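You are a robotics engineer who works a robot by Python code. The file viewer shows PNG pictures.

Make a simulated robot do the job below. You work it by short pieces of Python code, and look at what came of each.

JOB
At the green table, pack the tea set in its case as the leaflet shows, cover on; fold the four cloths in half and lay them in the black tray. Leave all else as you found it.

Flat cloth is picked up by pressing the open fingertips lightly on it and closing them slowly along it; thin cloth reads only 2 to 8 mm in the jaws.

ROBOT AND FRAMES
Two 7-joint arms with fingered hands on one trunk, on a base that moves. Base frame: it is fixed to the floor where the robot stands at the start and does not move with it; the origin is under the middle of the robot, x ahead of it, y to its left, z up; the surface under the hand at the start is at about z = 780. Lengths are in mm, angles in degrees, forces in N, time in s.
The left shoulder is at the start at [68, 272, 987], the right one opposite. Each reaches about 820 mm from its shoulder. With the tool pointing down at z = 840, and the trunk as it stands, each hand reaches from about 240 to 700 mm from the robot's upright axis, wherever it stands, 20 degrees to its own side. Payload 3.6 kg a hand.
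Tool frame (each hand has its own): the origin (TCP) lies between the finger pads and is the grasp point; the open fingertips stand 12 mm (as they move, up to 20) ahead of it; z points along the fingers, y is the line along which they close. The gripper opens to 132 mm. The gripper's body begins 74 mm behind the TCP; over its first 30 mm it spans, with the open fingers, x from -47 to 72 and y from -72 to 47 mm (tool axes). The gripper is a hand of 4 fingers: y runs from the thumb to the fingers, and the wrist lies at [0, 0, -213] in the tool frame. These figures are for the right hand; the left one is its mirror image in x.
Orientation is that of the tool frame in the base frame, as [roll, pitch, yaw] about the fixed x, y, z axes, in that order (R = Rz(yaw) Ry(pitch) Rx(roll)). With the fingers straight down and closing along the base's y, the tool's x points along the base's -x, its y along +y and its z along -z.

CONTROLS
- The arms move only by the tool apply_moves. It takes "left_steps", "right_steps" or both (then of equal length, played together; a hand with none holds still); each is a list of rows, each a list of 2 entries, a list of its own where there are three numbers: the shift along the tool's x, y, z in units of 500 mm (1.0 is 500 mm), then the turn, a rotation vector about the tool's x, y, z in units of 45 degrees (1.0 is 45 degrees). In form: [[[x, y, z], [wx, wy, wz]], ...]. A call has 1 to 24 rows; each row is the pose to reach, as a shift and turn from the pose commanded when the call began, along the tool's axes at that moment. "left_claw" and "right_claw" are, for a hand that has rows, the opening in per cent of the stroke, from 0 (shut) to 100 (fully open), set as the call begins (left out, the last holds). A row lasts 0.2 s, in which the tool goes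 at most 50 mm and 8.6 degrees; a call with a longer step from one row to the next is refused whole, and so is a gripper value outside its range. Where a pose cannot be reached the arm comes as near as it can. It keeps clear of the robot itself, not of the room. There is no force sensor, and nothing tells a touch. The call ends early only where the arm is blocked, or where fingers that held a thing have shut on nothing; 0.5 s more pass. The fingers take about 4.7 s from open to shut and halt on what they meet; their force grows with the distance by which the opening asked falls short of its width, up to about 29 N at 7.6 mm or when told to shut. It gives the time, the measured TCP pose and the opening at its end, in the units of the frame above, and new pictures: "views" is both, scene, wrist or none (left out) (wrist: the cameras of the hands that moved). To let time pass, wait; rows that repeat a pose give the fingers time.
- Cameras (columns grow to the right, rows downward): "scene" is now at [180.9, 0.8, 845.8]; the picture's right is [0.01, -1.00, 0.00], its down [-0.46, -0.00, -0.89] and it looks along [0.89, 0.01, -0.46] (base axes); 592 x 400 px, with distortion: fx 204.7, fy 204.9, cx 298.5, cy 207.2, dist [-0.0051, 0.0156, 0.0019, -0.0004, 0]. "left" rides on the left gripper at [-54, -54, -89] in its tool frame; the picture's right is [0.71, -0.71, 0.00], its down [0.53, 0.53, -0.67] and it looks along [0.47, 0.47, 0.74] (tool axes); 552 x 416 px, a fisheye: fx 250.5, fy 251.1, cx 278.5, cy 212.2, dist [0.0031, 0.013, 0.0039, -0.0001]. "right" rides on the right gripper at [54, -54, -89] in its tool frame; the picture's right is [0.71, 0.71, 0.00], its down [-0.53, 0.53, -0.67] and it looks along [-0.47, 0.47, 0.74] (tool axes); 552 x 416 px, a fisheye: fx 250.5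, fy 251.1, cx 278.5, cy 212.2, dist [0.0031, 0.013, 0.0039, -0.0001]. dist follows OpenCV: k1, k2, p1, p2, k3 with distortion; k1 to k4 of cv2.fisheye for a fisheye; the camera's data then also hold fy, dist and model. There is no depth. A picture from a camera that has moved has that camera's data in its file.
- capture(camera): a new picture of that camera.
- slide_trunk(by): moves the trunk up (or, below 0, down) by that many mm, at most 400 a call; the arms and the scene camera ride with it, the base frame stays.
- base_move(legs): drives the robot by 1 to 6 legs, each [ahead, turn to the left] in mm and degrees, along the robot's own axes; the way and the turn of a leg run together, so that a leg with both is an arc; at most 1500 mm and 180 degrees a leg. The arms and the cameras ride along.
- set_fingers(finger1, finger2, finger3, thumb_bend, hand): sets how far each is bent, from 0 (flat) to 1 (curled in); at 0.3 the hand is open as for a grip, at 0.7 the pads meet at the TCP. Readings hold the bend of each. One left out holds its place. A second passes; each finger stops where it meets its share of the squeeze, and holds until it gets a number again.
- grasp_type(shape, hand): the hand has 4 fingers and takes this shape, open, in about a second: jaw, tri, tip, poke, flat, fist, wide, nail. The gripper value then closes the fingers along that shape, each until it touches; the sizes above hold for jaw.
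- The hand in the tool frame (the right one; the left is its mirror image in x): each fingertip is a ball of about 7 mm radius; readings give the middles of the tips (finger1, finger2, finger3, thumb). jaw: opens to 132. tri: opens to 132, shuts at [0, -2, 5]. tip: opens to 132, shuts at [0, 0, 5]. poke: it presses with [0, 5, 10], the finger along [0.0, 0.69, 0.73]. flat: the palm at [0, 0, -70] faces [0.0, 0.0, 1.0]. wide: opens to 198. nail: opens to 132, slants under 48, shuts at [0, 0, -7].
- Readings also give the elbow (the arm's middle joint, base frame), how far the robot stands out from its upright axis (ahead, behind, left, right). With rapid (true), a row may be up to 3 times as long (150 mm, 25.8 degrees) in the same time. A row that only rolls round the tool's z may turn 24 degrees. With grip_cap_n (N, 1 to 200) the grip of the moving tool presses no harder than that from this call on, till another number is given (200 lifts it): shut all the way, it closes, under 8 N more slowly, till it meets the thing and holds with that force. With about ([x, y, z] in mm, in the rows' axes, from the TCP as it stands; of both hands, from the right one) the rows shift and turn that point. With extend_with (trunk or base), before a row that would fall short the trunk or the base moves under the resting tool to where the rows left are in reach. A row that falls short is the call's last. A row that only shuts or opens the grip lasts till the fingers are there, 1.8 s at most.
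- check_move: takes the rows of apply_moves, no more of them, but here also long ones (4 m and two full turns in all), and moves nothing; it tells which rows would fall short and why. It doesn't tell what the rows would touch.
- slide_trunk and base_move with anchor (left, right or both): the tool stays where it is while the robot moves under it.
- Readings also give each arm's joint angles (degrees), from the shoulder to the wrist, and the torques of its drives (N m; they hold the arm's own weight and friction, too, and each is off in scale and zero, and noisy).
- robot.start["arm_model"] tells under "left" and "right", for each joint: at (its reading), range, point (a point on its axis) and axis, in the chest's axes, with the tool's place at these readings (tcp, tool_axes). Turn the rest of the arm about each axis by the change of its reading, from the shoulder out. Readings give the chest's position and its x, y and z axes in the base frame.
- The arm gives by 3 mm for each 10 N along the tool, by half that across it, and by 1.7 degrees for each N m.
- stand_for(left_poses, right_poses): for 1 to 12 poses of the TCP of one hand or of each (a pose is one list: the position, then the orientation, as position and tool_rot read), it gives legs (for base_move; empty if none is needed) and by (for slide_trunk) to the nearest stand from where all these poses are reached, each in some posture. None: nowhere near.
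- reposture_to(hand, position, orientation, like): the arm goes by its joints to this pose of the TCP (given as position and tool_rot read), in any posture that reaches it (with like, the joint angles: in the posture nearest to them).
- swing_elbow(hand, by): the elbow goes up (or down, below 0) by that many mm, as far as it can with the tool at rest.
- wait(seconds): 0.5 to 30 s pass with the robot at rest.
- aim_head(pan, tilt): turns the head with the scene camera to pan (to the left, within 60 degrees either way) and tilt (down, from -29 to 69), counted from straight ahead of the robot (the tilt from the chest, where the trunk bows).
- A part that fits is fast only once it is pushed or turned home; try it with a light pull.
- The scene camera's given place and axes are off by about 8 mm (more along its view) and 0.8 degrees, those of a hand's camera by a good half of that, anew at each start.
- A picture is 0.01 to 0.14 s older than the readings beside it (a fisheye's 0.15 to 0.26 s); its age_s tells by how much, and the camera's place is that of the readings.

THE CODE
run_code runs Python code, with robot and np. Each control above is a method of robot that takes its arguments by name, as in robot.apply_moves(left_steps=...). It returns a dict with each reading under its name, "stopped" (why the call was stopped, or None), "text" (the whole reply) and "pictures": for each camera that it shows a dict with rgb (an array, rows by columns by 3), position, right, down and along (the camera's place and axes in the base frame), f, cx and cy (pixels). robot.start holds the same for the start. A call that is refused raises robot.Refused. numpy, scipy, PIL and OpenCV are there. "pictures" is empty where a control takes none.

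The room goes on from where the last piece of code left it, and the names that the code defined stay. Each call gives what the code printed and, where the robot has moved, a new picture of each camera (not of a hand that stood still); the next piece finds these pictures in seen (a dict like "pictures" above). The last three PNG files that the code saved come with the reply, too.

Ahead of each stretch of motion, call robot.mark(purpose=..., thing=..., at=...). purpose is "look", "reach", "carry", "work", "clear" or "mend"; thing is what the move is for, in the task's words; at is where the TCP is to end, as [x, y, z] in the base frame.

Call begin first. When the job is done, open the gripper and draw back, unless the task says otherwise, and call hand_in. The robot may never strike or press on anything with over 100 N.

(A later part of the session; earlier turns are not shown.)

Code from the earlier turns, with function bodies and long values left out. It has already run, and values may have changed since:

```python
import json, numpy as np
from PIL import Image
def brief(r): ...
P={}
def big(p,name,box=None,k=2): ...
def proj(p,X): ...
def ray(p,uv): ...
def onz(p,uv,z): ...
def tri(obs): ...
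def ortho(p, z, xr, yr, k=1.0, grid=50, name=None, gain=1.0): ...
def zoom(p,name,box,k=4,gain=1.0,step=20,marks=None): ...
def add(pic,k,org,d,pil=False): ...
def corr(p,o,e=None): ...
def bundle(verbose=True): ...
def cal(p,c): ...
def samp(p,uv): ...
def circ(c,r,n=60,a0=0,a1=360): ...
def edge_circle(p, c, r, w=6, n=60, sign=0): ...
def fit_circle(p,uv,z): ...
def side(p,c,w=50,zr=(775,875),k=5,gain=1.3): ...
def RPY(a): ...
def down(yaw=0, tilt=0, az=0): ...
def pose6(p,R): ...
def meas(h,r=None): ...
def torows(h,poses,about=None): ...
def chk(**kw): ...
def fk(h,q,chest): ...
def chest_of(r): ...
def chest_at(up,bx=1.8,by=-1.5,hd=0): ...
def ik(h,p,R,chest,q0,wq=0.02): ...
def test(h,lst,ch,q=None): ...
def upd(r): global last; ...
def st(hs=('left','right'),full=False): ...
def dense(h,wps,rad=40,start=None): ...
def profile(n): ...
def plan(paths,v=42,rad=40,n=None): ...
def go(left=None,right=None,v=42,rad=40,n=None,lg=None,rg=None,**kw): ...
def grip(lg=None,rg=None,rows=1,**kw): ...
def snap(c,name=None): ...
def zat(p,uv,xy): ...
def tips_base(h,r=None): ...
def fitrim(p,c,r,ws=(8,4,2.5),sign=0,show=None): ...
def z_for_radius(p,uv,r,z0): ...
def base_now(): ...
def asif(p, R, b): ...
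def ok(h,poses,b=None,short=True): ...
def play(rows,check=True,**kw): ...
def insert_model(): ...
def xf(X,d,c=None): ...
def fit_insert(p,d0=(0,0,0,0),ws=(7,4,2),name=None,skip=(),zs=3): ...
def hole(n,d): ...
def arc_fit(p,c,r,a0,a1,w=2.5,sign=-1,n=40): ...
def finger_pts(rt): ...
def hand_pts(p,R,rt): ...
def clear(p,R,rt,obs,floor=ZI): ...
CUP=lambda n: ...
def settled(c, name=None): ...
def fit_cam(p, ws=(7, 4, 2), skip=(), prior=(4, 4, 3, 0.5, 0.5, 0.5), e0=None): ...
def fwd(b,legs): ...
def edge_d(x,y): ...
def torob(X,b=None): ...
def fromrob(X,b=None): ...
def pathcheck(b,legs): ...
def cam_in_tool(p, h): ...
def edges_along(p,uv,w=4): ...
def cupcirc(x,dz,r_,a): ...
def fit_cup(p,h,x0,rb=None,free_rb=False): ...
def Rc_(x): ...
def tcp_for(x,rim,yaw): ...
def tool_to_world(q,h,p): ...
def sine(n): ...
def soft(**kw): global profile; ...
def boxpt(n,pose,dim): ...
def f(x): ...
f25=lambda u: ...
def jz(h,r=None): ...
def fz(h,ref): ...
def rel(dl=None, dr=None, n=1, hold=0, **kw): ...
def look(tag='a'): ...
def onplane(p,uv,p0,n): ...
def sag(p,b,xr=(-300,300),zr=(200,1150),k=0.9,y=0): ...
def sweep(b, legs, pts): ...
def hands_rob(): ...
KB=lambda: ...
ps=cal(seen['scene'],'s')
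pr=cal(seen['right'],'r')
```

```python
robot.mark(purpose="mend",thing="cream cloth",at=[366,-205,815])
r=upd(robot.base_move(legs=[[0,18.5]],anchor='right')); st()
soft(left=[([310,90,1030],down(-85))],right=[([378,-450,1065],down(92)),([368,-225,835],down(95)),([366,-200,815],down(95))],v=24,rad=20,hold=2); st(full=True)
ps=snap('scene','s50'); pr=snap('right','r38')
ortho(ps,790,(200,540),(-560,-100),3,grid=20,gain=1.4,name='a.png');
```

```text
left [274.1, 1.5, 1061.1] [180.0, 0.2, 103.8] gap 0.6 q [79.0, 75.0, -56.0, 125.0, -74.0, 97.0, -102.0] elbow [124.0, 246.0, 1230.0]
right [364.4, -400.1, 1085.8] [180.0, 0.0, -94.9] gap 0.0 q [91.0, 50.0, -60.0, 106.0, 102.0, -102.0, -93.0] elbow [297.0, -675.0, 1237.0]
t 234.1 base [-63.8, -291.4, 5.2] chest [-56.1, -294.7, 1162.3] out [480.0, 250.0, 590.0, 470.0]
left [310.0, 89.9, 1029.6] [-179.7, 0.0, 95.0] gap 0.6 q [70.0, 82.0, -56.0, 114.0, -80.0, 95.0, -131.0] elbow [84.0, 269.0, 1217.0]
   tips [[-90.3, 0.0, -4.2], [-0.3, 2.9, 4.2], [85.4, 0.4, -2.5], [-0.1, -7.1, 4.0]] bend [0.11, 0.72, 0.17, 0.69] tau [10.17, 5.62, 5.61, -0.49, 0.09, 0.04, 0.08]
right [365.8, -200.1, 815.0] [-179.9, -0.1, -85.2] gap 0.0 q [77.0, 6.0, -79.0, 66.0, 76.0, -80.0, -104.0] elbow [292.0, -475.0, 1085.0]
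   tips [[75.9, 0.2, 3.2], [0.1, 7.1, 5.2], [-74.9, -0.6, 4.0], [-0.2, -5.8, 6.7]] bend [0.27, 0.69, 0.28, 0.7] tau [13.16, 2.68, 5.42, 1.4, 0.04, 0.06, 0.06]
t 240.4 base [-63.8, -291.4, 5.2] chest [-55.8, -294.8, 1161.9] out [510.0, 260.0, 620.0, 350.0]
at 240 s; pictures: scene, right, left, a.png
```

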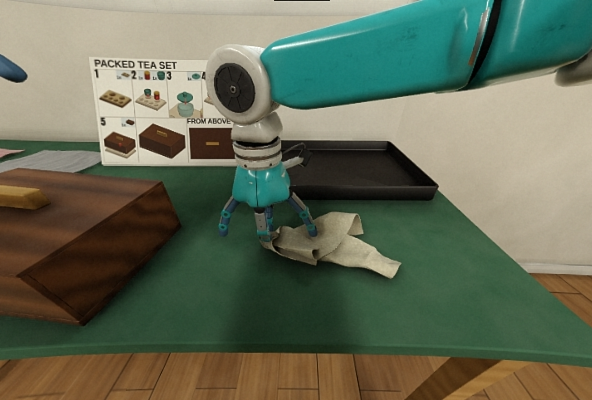

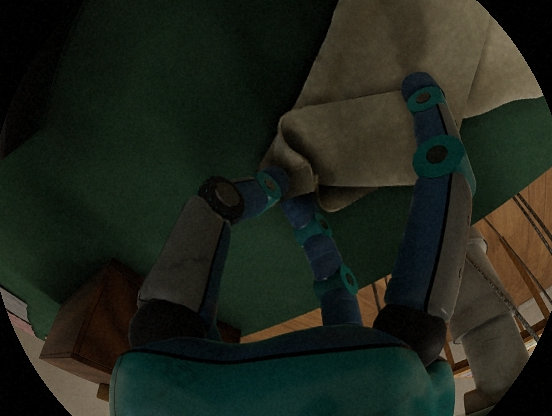

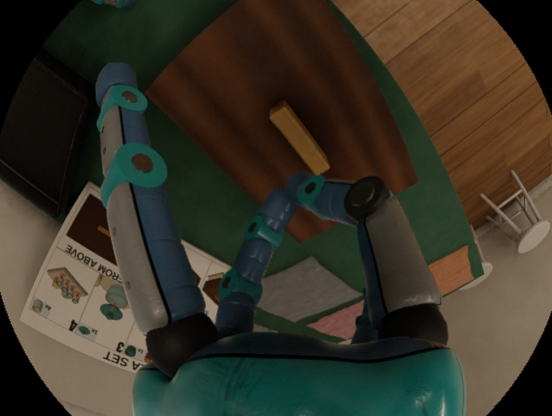

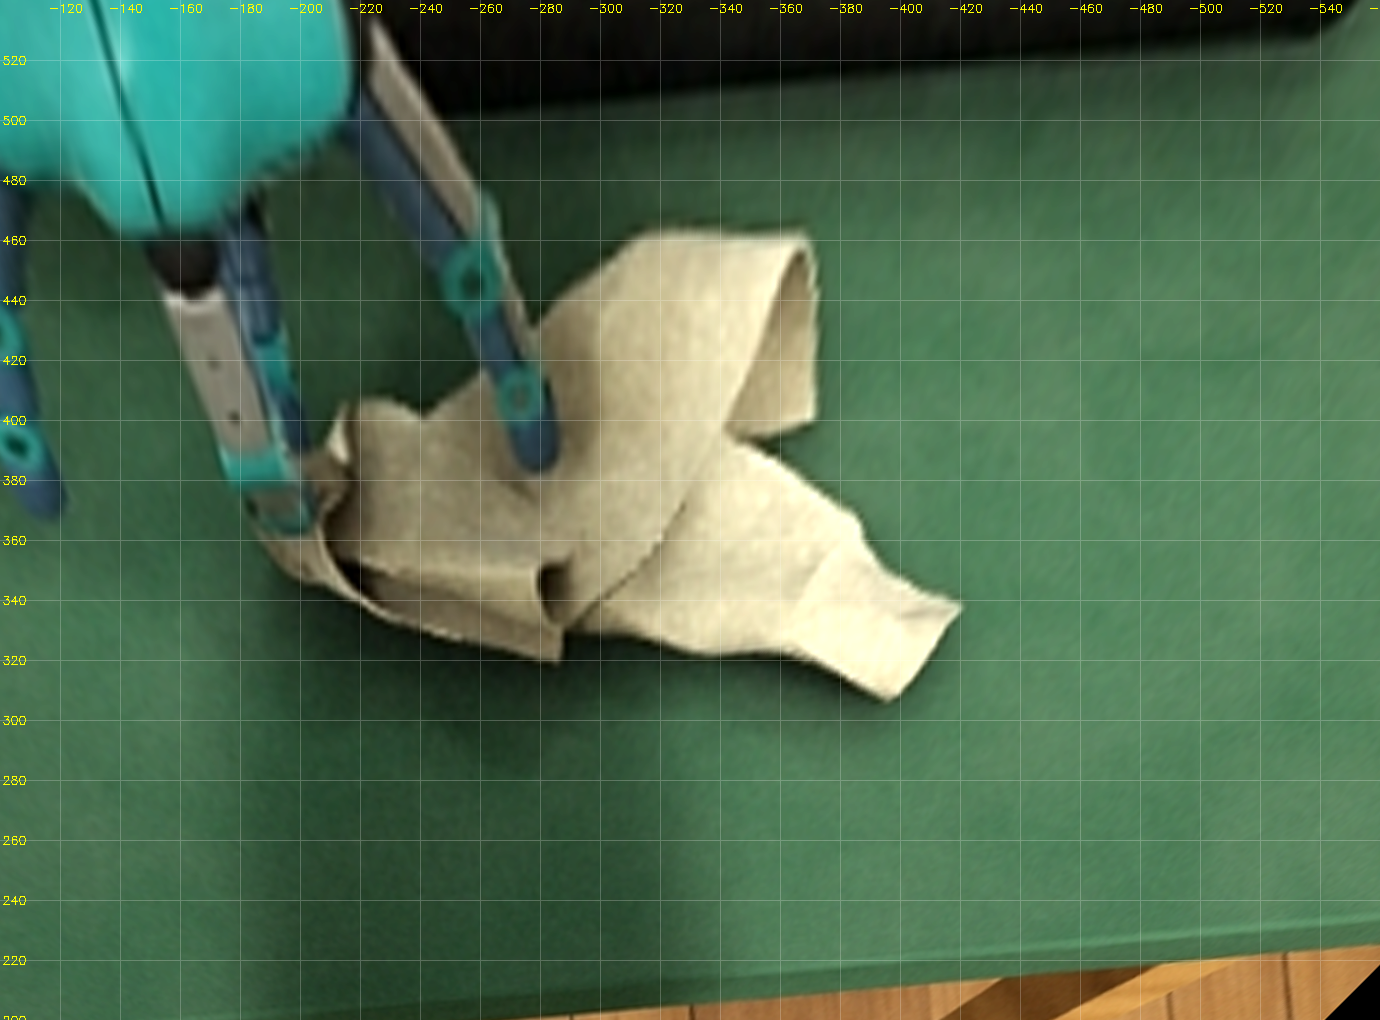

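```python
st(['left','right'],True)
pl,pr,ps=look()
```

```text
left [310.0, 89.9, 1029.6] [-179.7, 0.0, 95.0] gap 0.6 q [70.0, 82.0, -56.0, 114.0, -80.0, 95.0, -131.0] elbow [84.0, 269.0, 1217.0]
   tips [[-90.3, 0.0, -4.2], [-0.3, 2.9, 4.2], [85.4, 0.4, -2.5], [-0.1, -7.1, 4.0]] bend [0.11, 0.72, 0.17, 0.69] tau [10.17, 5.62, 5.61, -0.49, 0.09, 0.04, 0.08]
right [365.8, -200.1, 815.0] [-179.9, -0.1, -85.2] gap 0.0 q [77.0, 6.0, -79.0, 66.0, 76.0, -80.0, -104.0] elbow [292.0, -475.0, 1085.0]
   tips [[75.9, 0.2, 3.2], [0.1, 7.1, 5.2], [-74.9, -0.6, 4.0], [-0.2, -5.8, 6.7]] bend [0.27, 0.69, 0.28, 0.7] tau [13.16, 2.68, 5.42, 1.4, 0.04, 0.06, 0.06]
t 240.4 base [-63.8, -291.4, 5.2] chest [-55.8, -294.8, 1161.9] out [510.0, 260.0, 620.0, 350.0]
at 240 s; pictures: a.png
```

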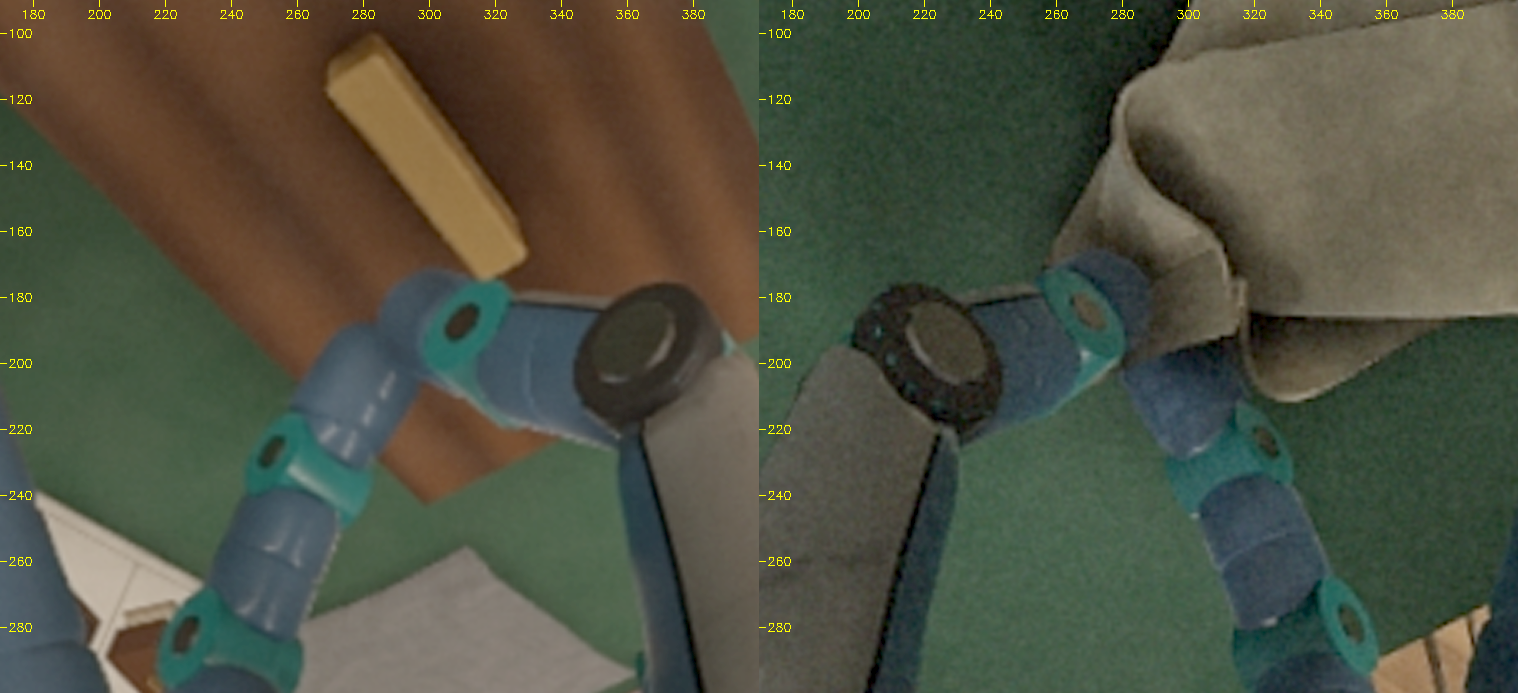

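```python
from PIL import Image
Image.fromarray(ps['rgb']).resize((1480,1000),Image.LANCZOS).save('s.png')
Image.fromarray(pr['rgb']).resize((1380,1040),Image.LANCZOS).save('r.png')
ortho(ps,790,(230,560),(-520,-100),k=3,grid=50,name='o.png',gain=1.3)
```

```text
at 240 s; pictures: s.png, r.png, o.png
```

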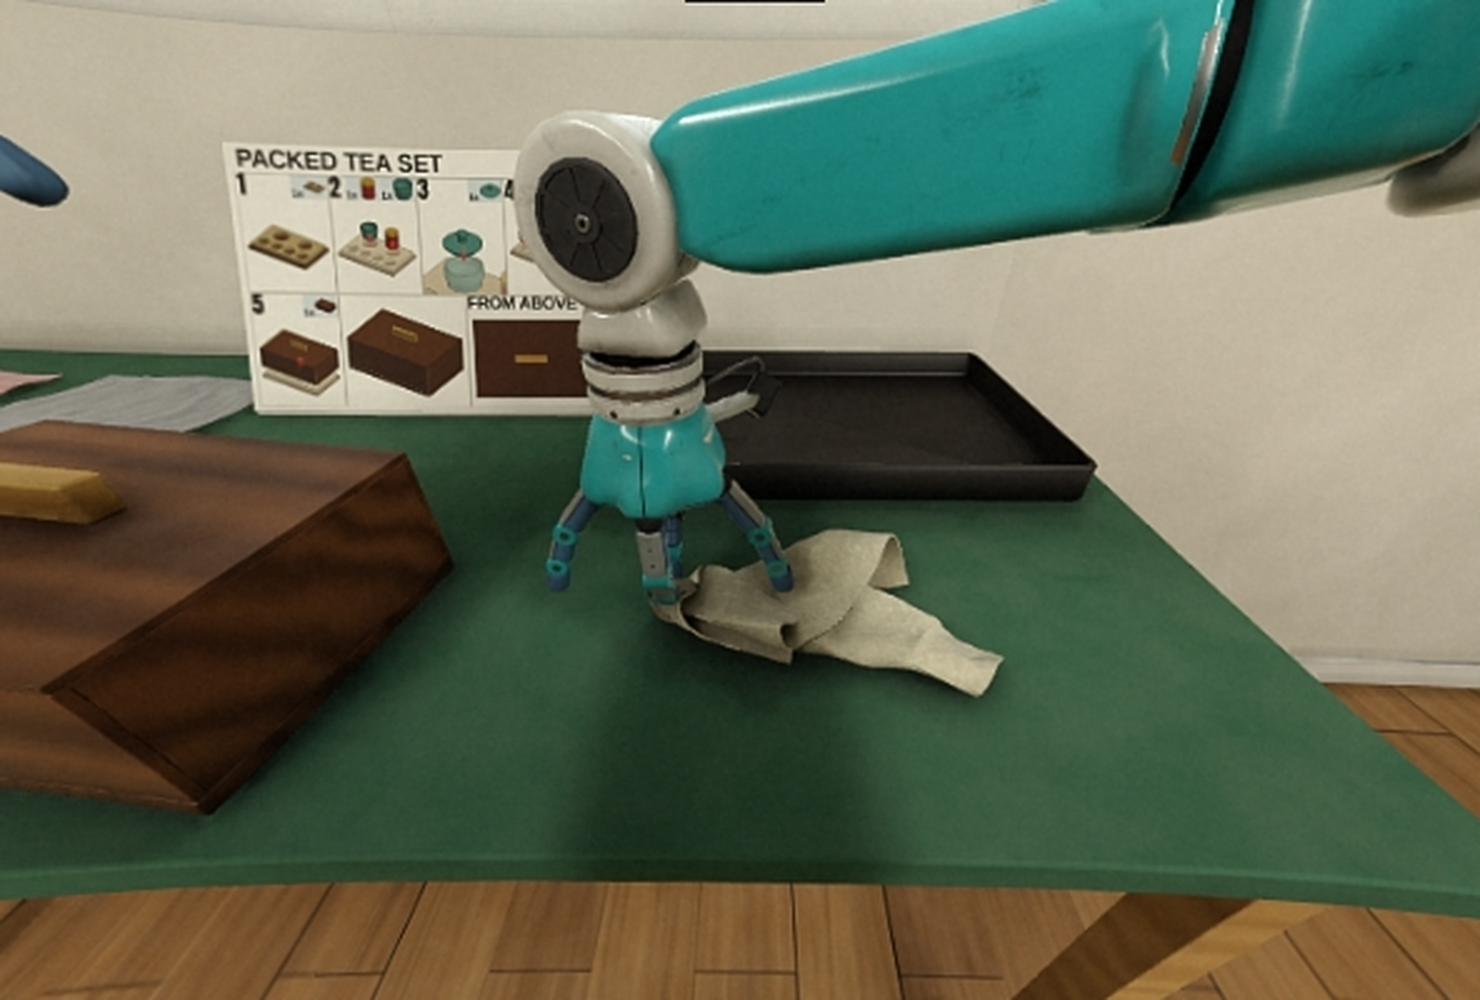

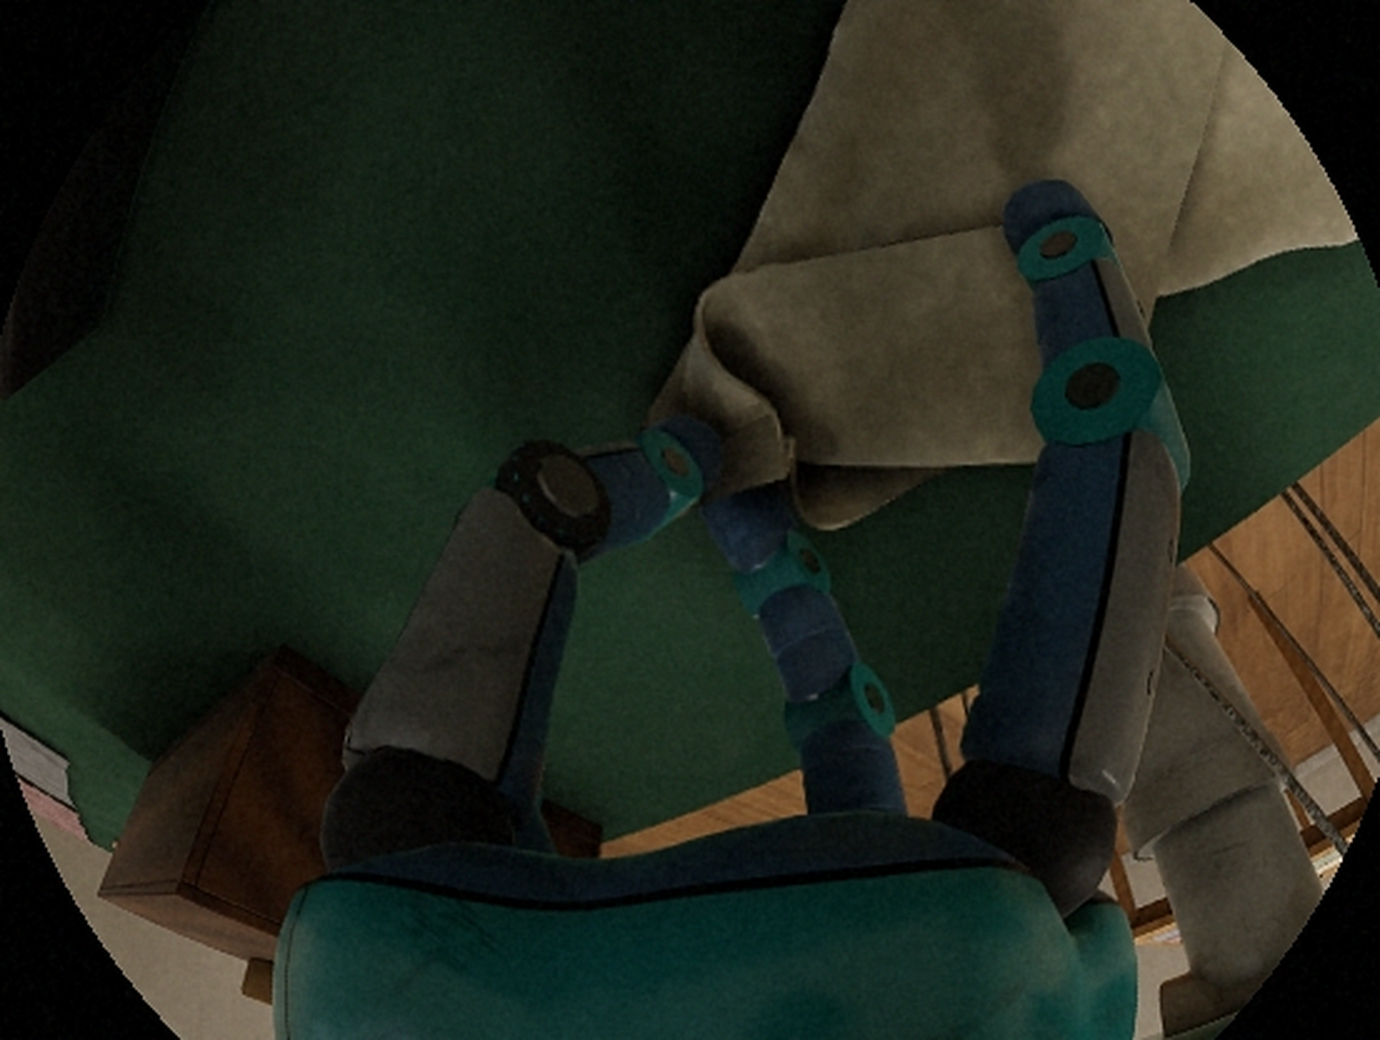

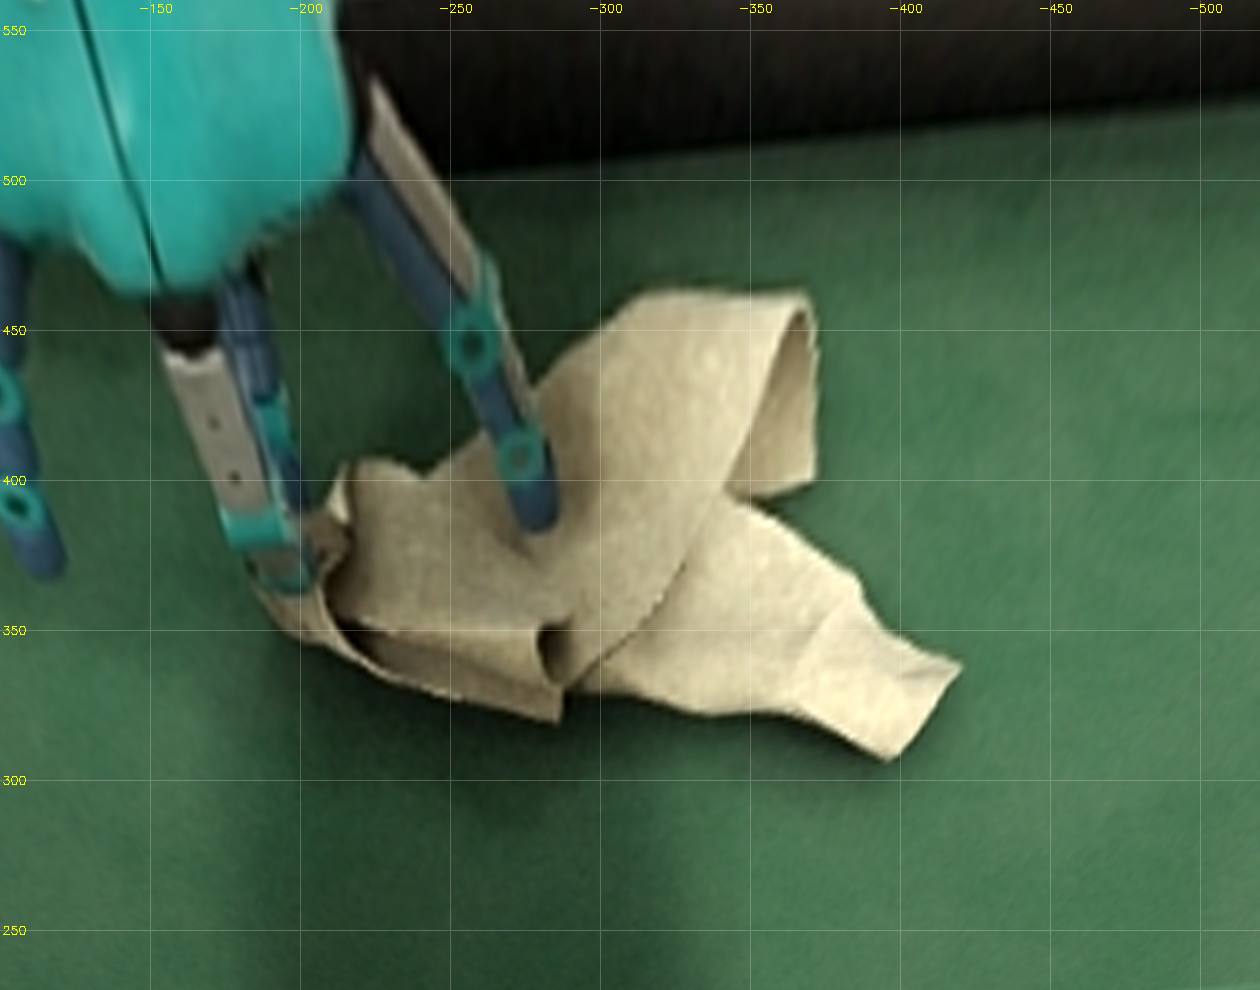

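```python
R0=meas('right')[1]
print(ok('right',[((362,-250,915),R0),((358,-300,1075),R0)]))
print(ps['position'])
```

```text
every row is in reach
[ 111.02292068 -279.26527577 1050.22242898]
at 240 s; pictures: scene
```

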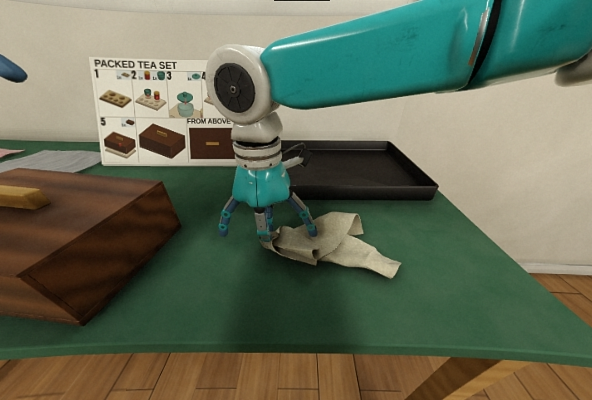

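```python
robot.mark(purpose='mend',thing='cream cloth',at=[360,-205,1080])
soft(right=[((360,-205,1080),R0)],v=24,hold=4)
st(['right'])
pl,pr,ps=look()
Image.fromarray(ps['rgb']).resize((1480,1000),Image.LANCZOS).save('s.png')
Image.fromarray(pr['rgb']).resize((1104,832),Image.LANCZOS).save('r.png')
Image.fromarray(pl['rgb']).resize((1104,832),Image.LANCZOS).save('l.png')
```

```text
right [360.1, -205.4, 1080.0] [179.9, 0.1, -84.9] gap 0.0 q [99.0, 14.0, -60.0, 74.0, 93.0, -103.0, -100.0] elbow [307.0, -482.0, 1227.0]
t 244.7 base [-63.8, -291.4, 5.2] chest [-55.9, -294.8, 1162.6] out [510.0, 250.0, 620.0, 350.0]
at 245 s; pictures: scene, right, s.png, r.png, l.png
```

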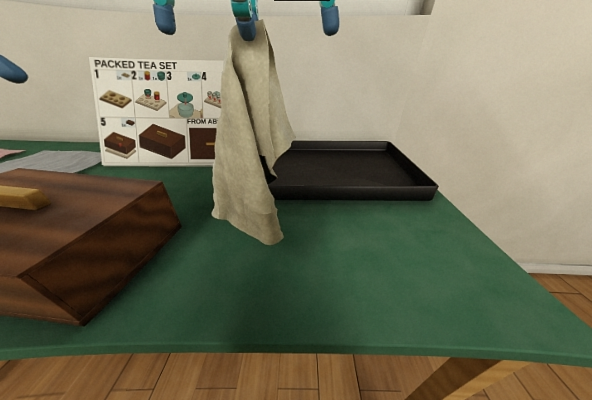

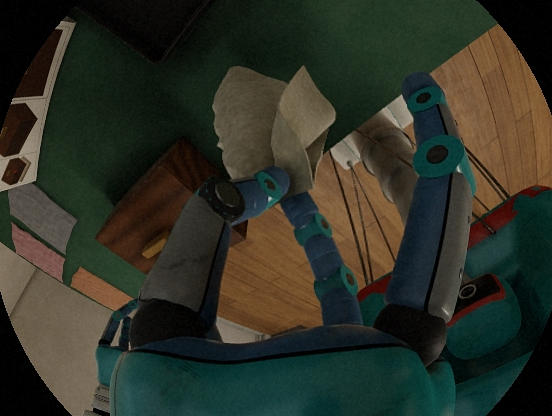

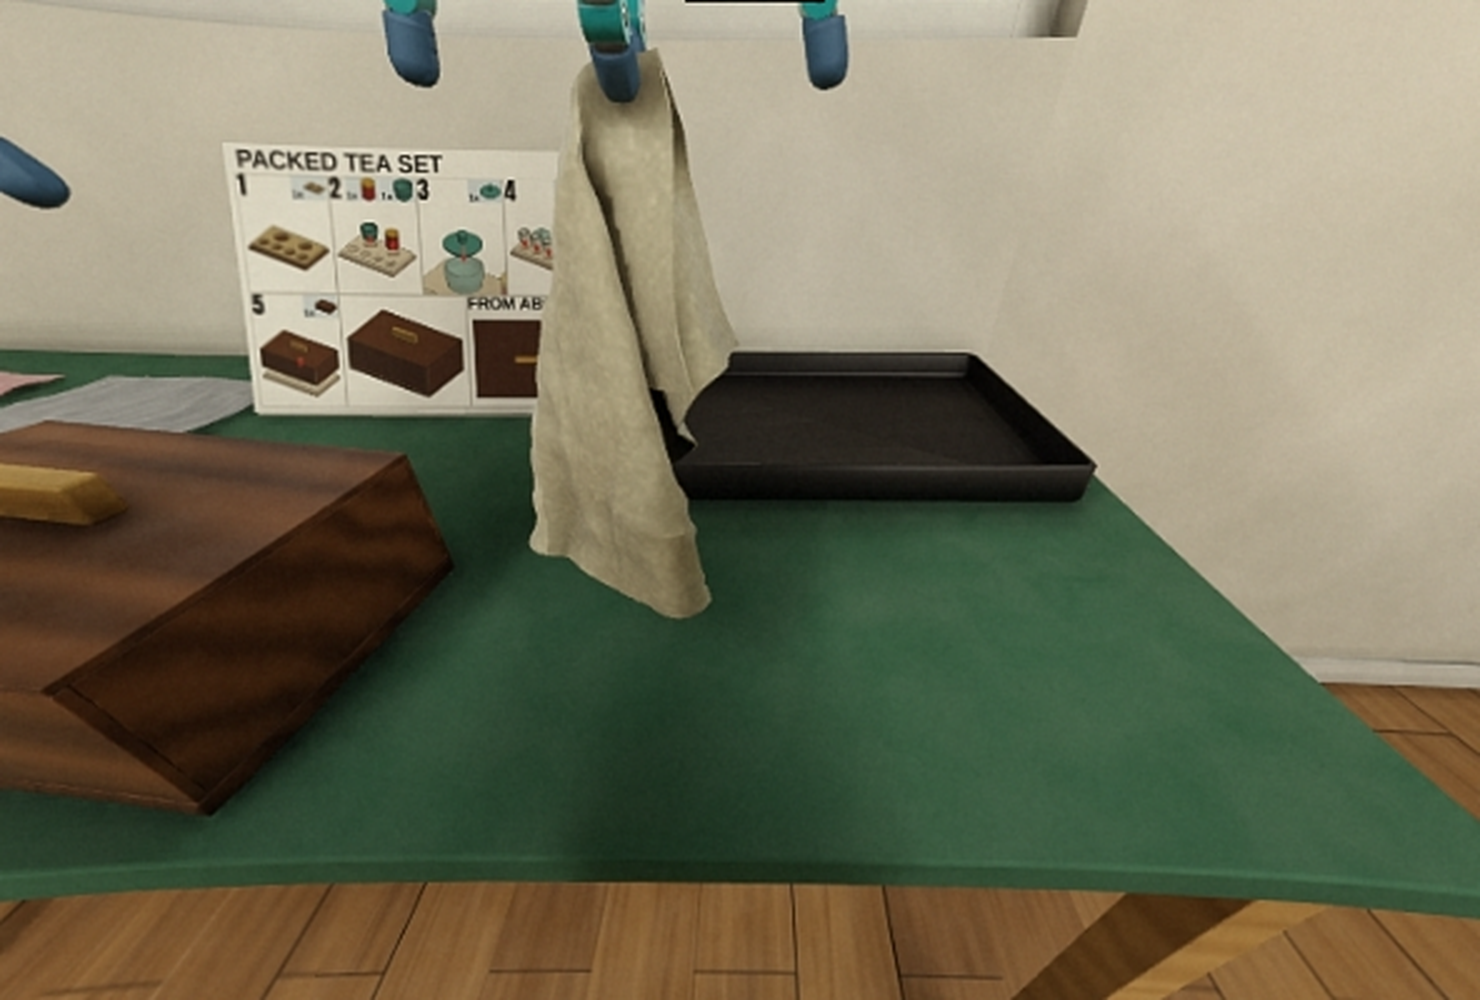

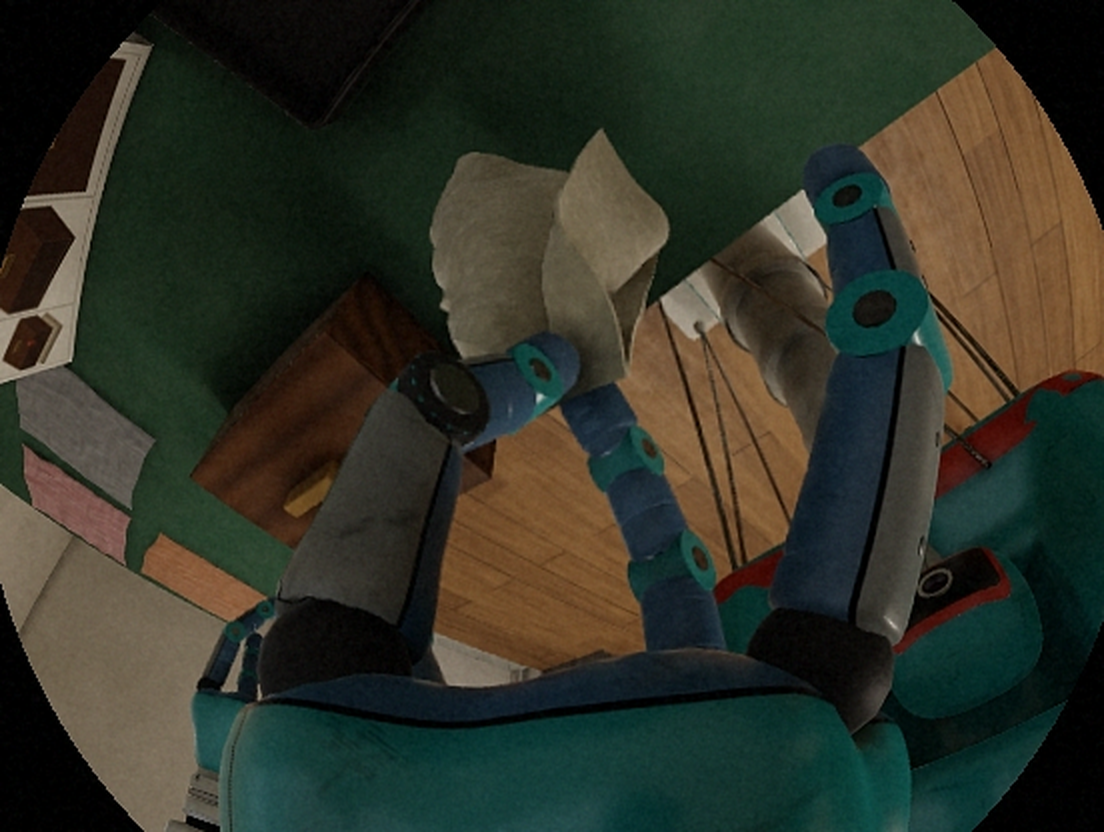

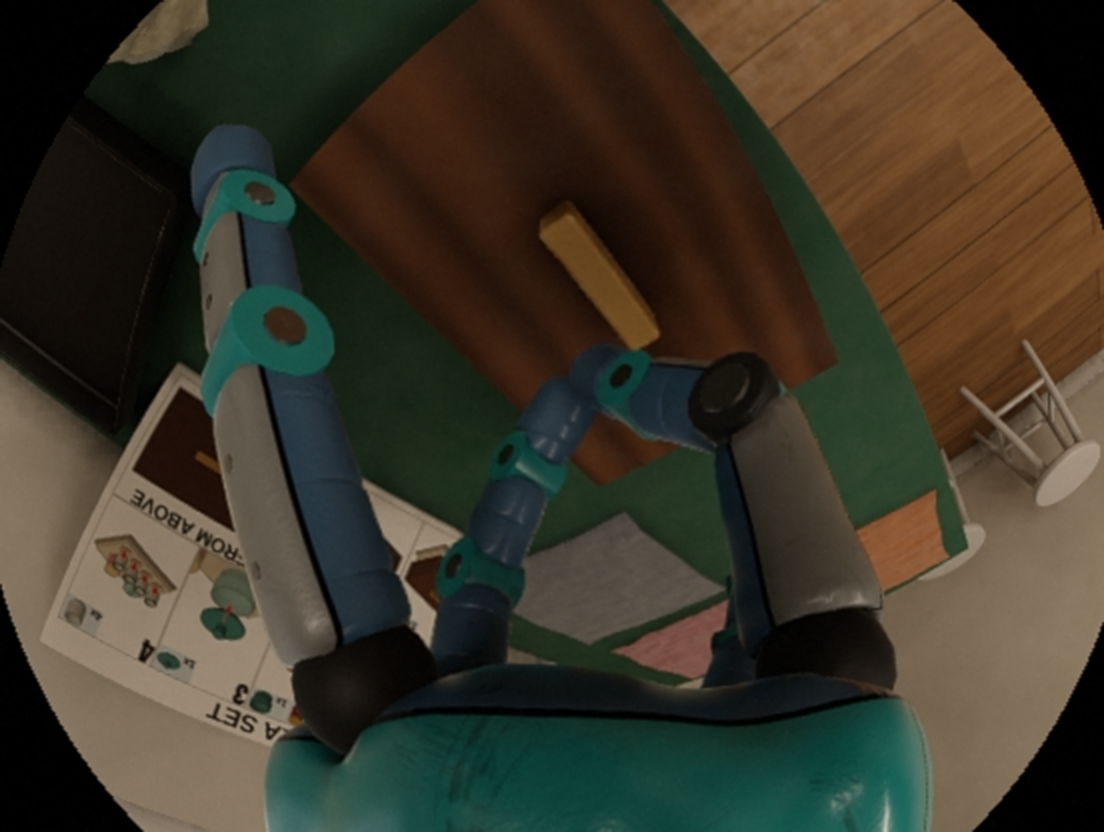

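```python
Ra=down(5)
w1=[((478,-295,1072),Ra)]
w2=[((470,-296,1048),Ra),((305,-309,905),Ra),((262,-313,822),Ra)]
print(ok('right',w1+w2))
robot.mark(purpose='mend',thing='cream cloth',at=[478,-295,1072])
soft(right=w1,v=24,hold=3)
st(['right'])
pl,pr,ps=look()
Image.fromarray(ps['rgb']).resize((1480,1000),Image.LANCZOS).save('s.png')
Image.fromarray(pr['rgb']).resize((1104,832),Image.LANCZOS).save('r.png')
```

```text
every row is in reach
right [479.0, -295.0, 1072.1] [-179.7, 0.2, -175.0] gap 0.0 q [97.0, 23.0, -64.0, 58.0, 91.0, -102.0, -34.0] elbow [316.0, -527.0, 1227.0]
t 256.0 base [-63.8, -291.4, 5.2] chest [-55.8, -294.9, 1161.4] out [620.0, 250.0, 620.0, 350.0]
at 256 s; pictures: scene, right, a.png, s.png, r.png
```

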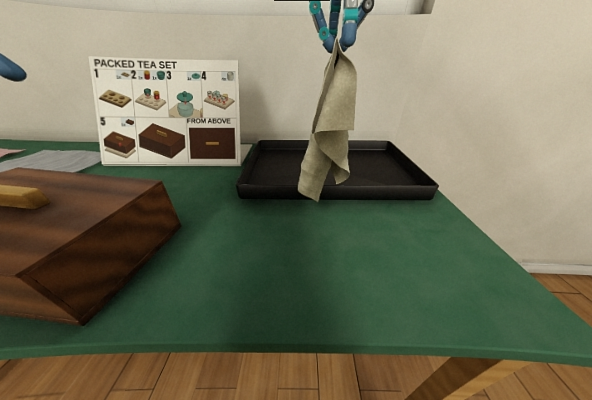

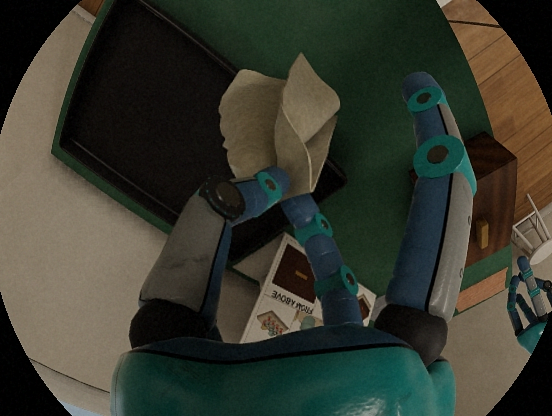

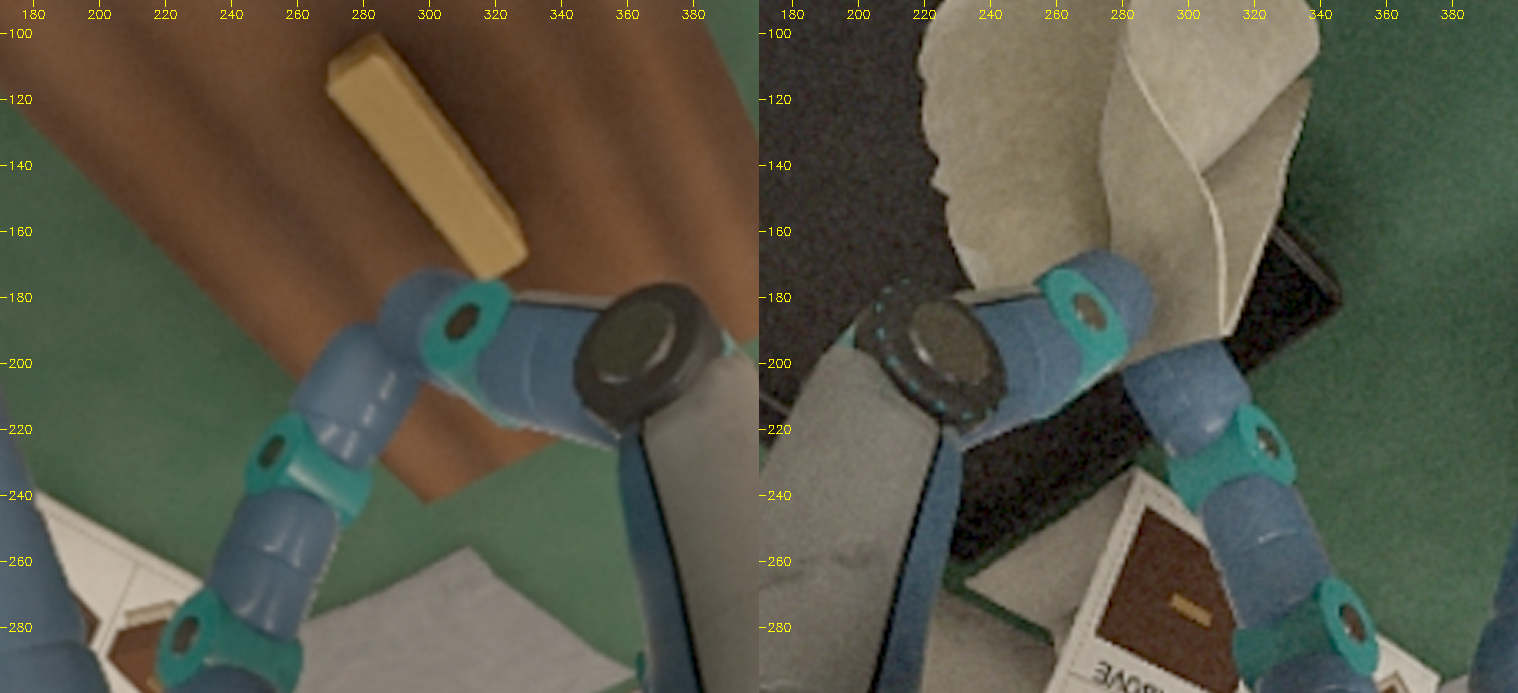

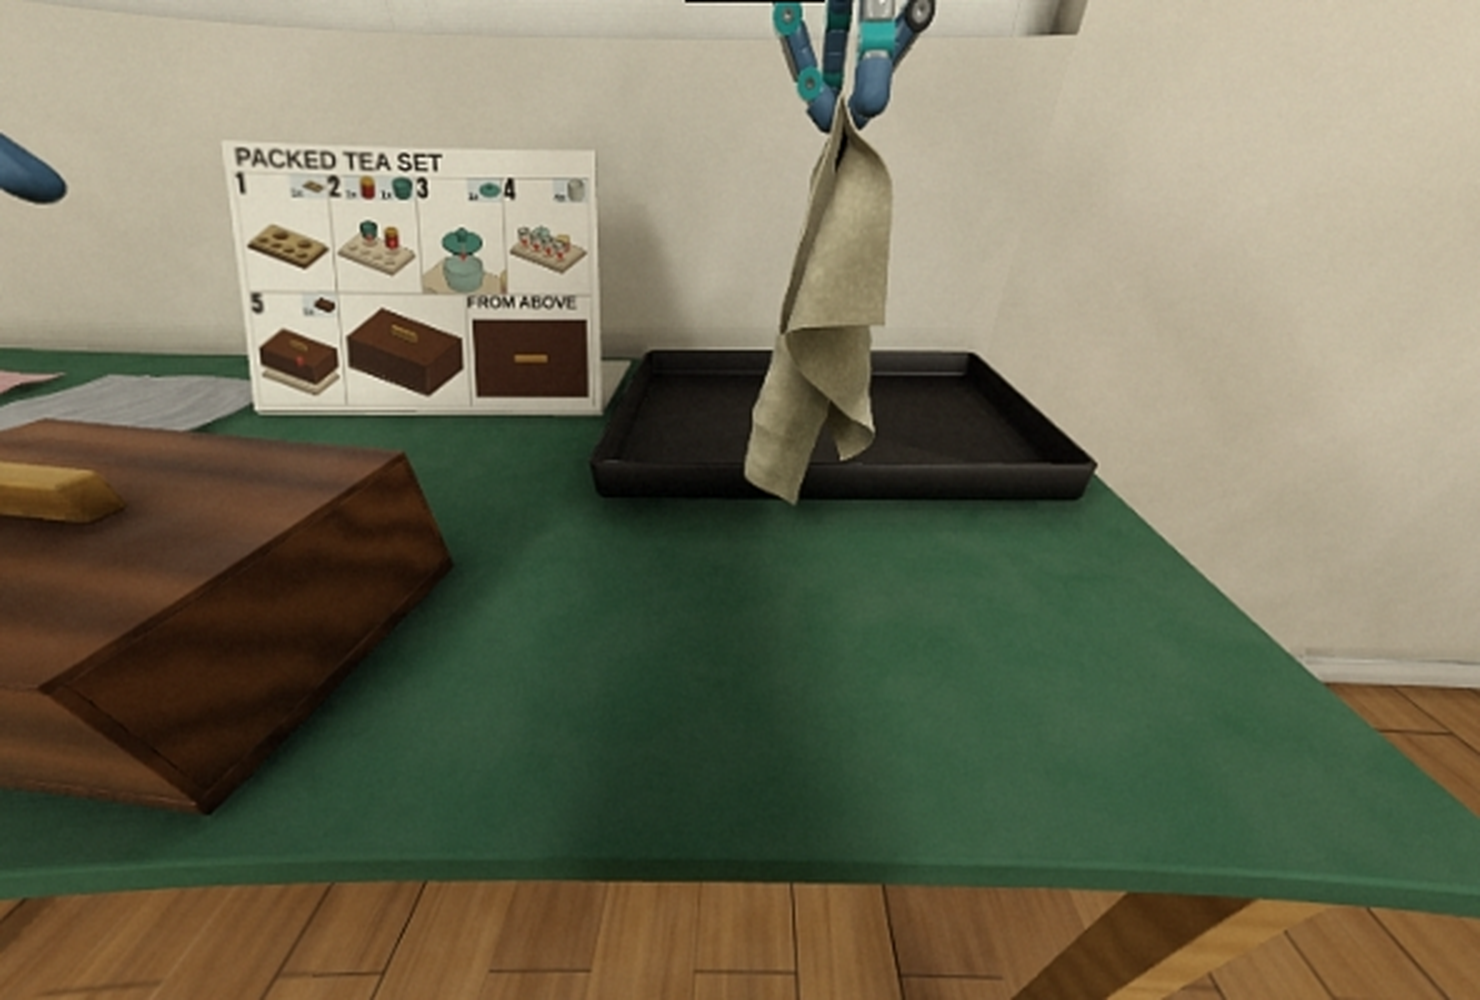

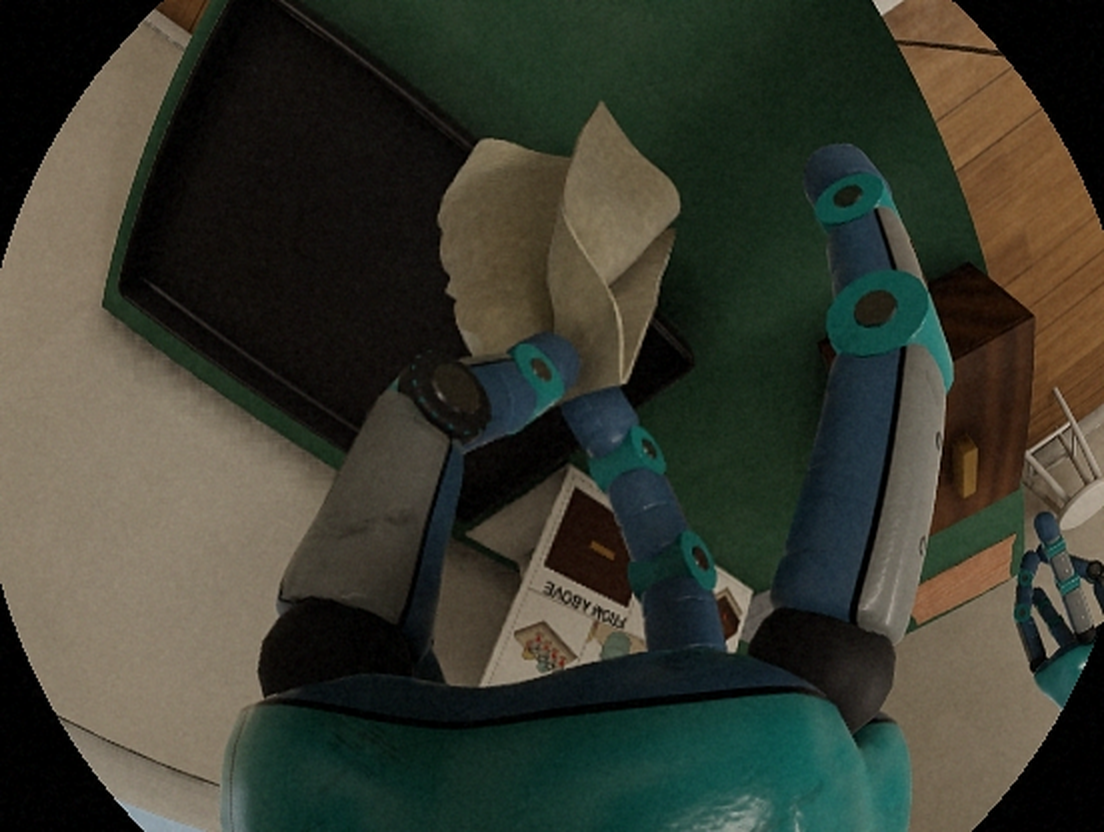

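```python
robot.mark(purpose='mend',thing='cream cloth',at=[300,-309,905])
soft(right=[((466,-296,1045),Ra),((300,-309,905),Ra)],v=26,hold=3)
st(['right'])
pl,pr,ps=look()
Image.fromarray(ps['rgb']).resize((1480,1000),Image.LANCZOS).save('s.png')
Image.fromarray(pr['rgb']).resize((1104,832),Image.LANCZOS).save('r.png')
ortho(pr,790,(230,560),(-520,-100),k=3,grid=50,name='o.png',gain=1.6)
```

```text
right [299.4, -308.8, 905.7] [179.7, -0.1, -175.1] gap 0.0 q [77.0, 30.0, -72.0, 110.0, 80.0, -90.0, 4.0] elbow [315.0, -599.0, 1122.0]
t 259.9 base [-63.8, -291.4, 5.2] chest [-56.1, -295.0, 1159.4] out [460.0, 250.0, 620.0, 390.0]
at 260 s; pictures: scene, right, s.png, r.png, o.png
```

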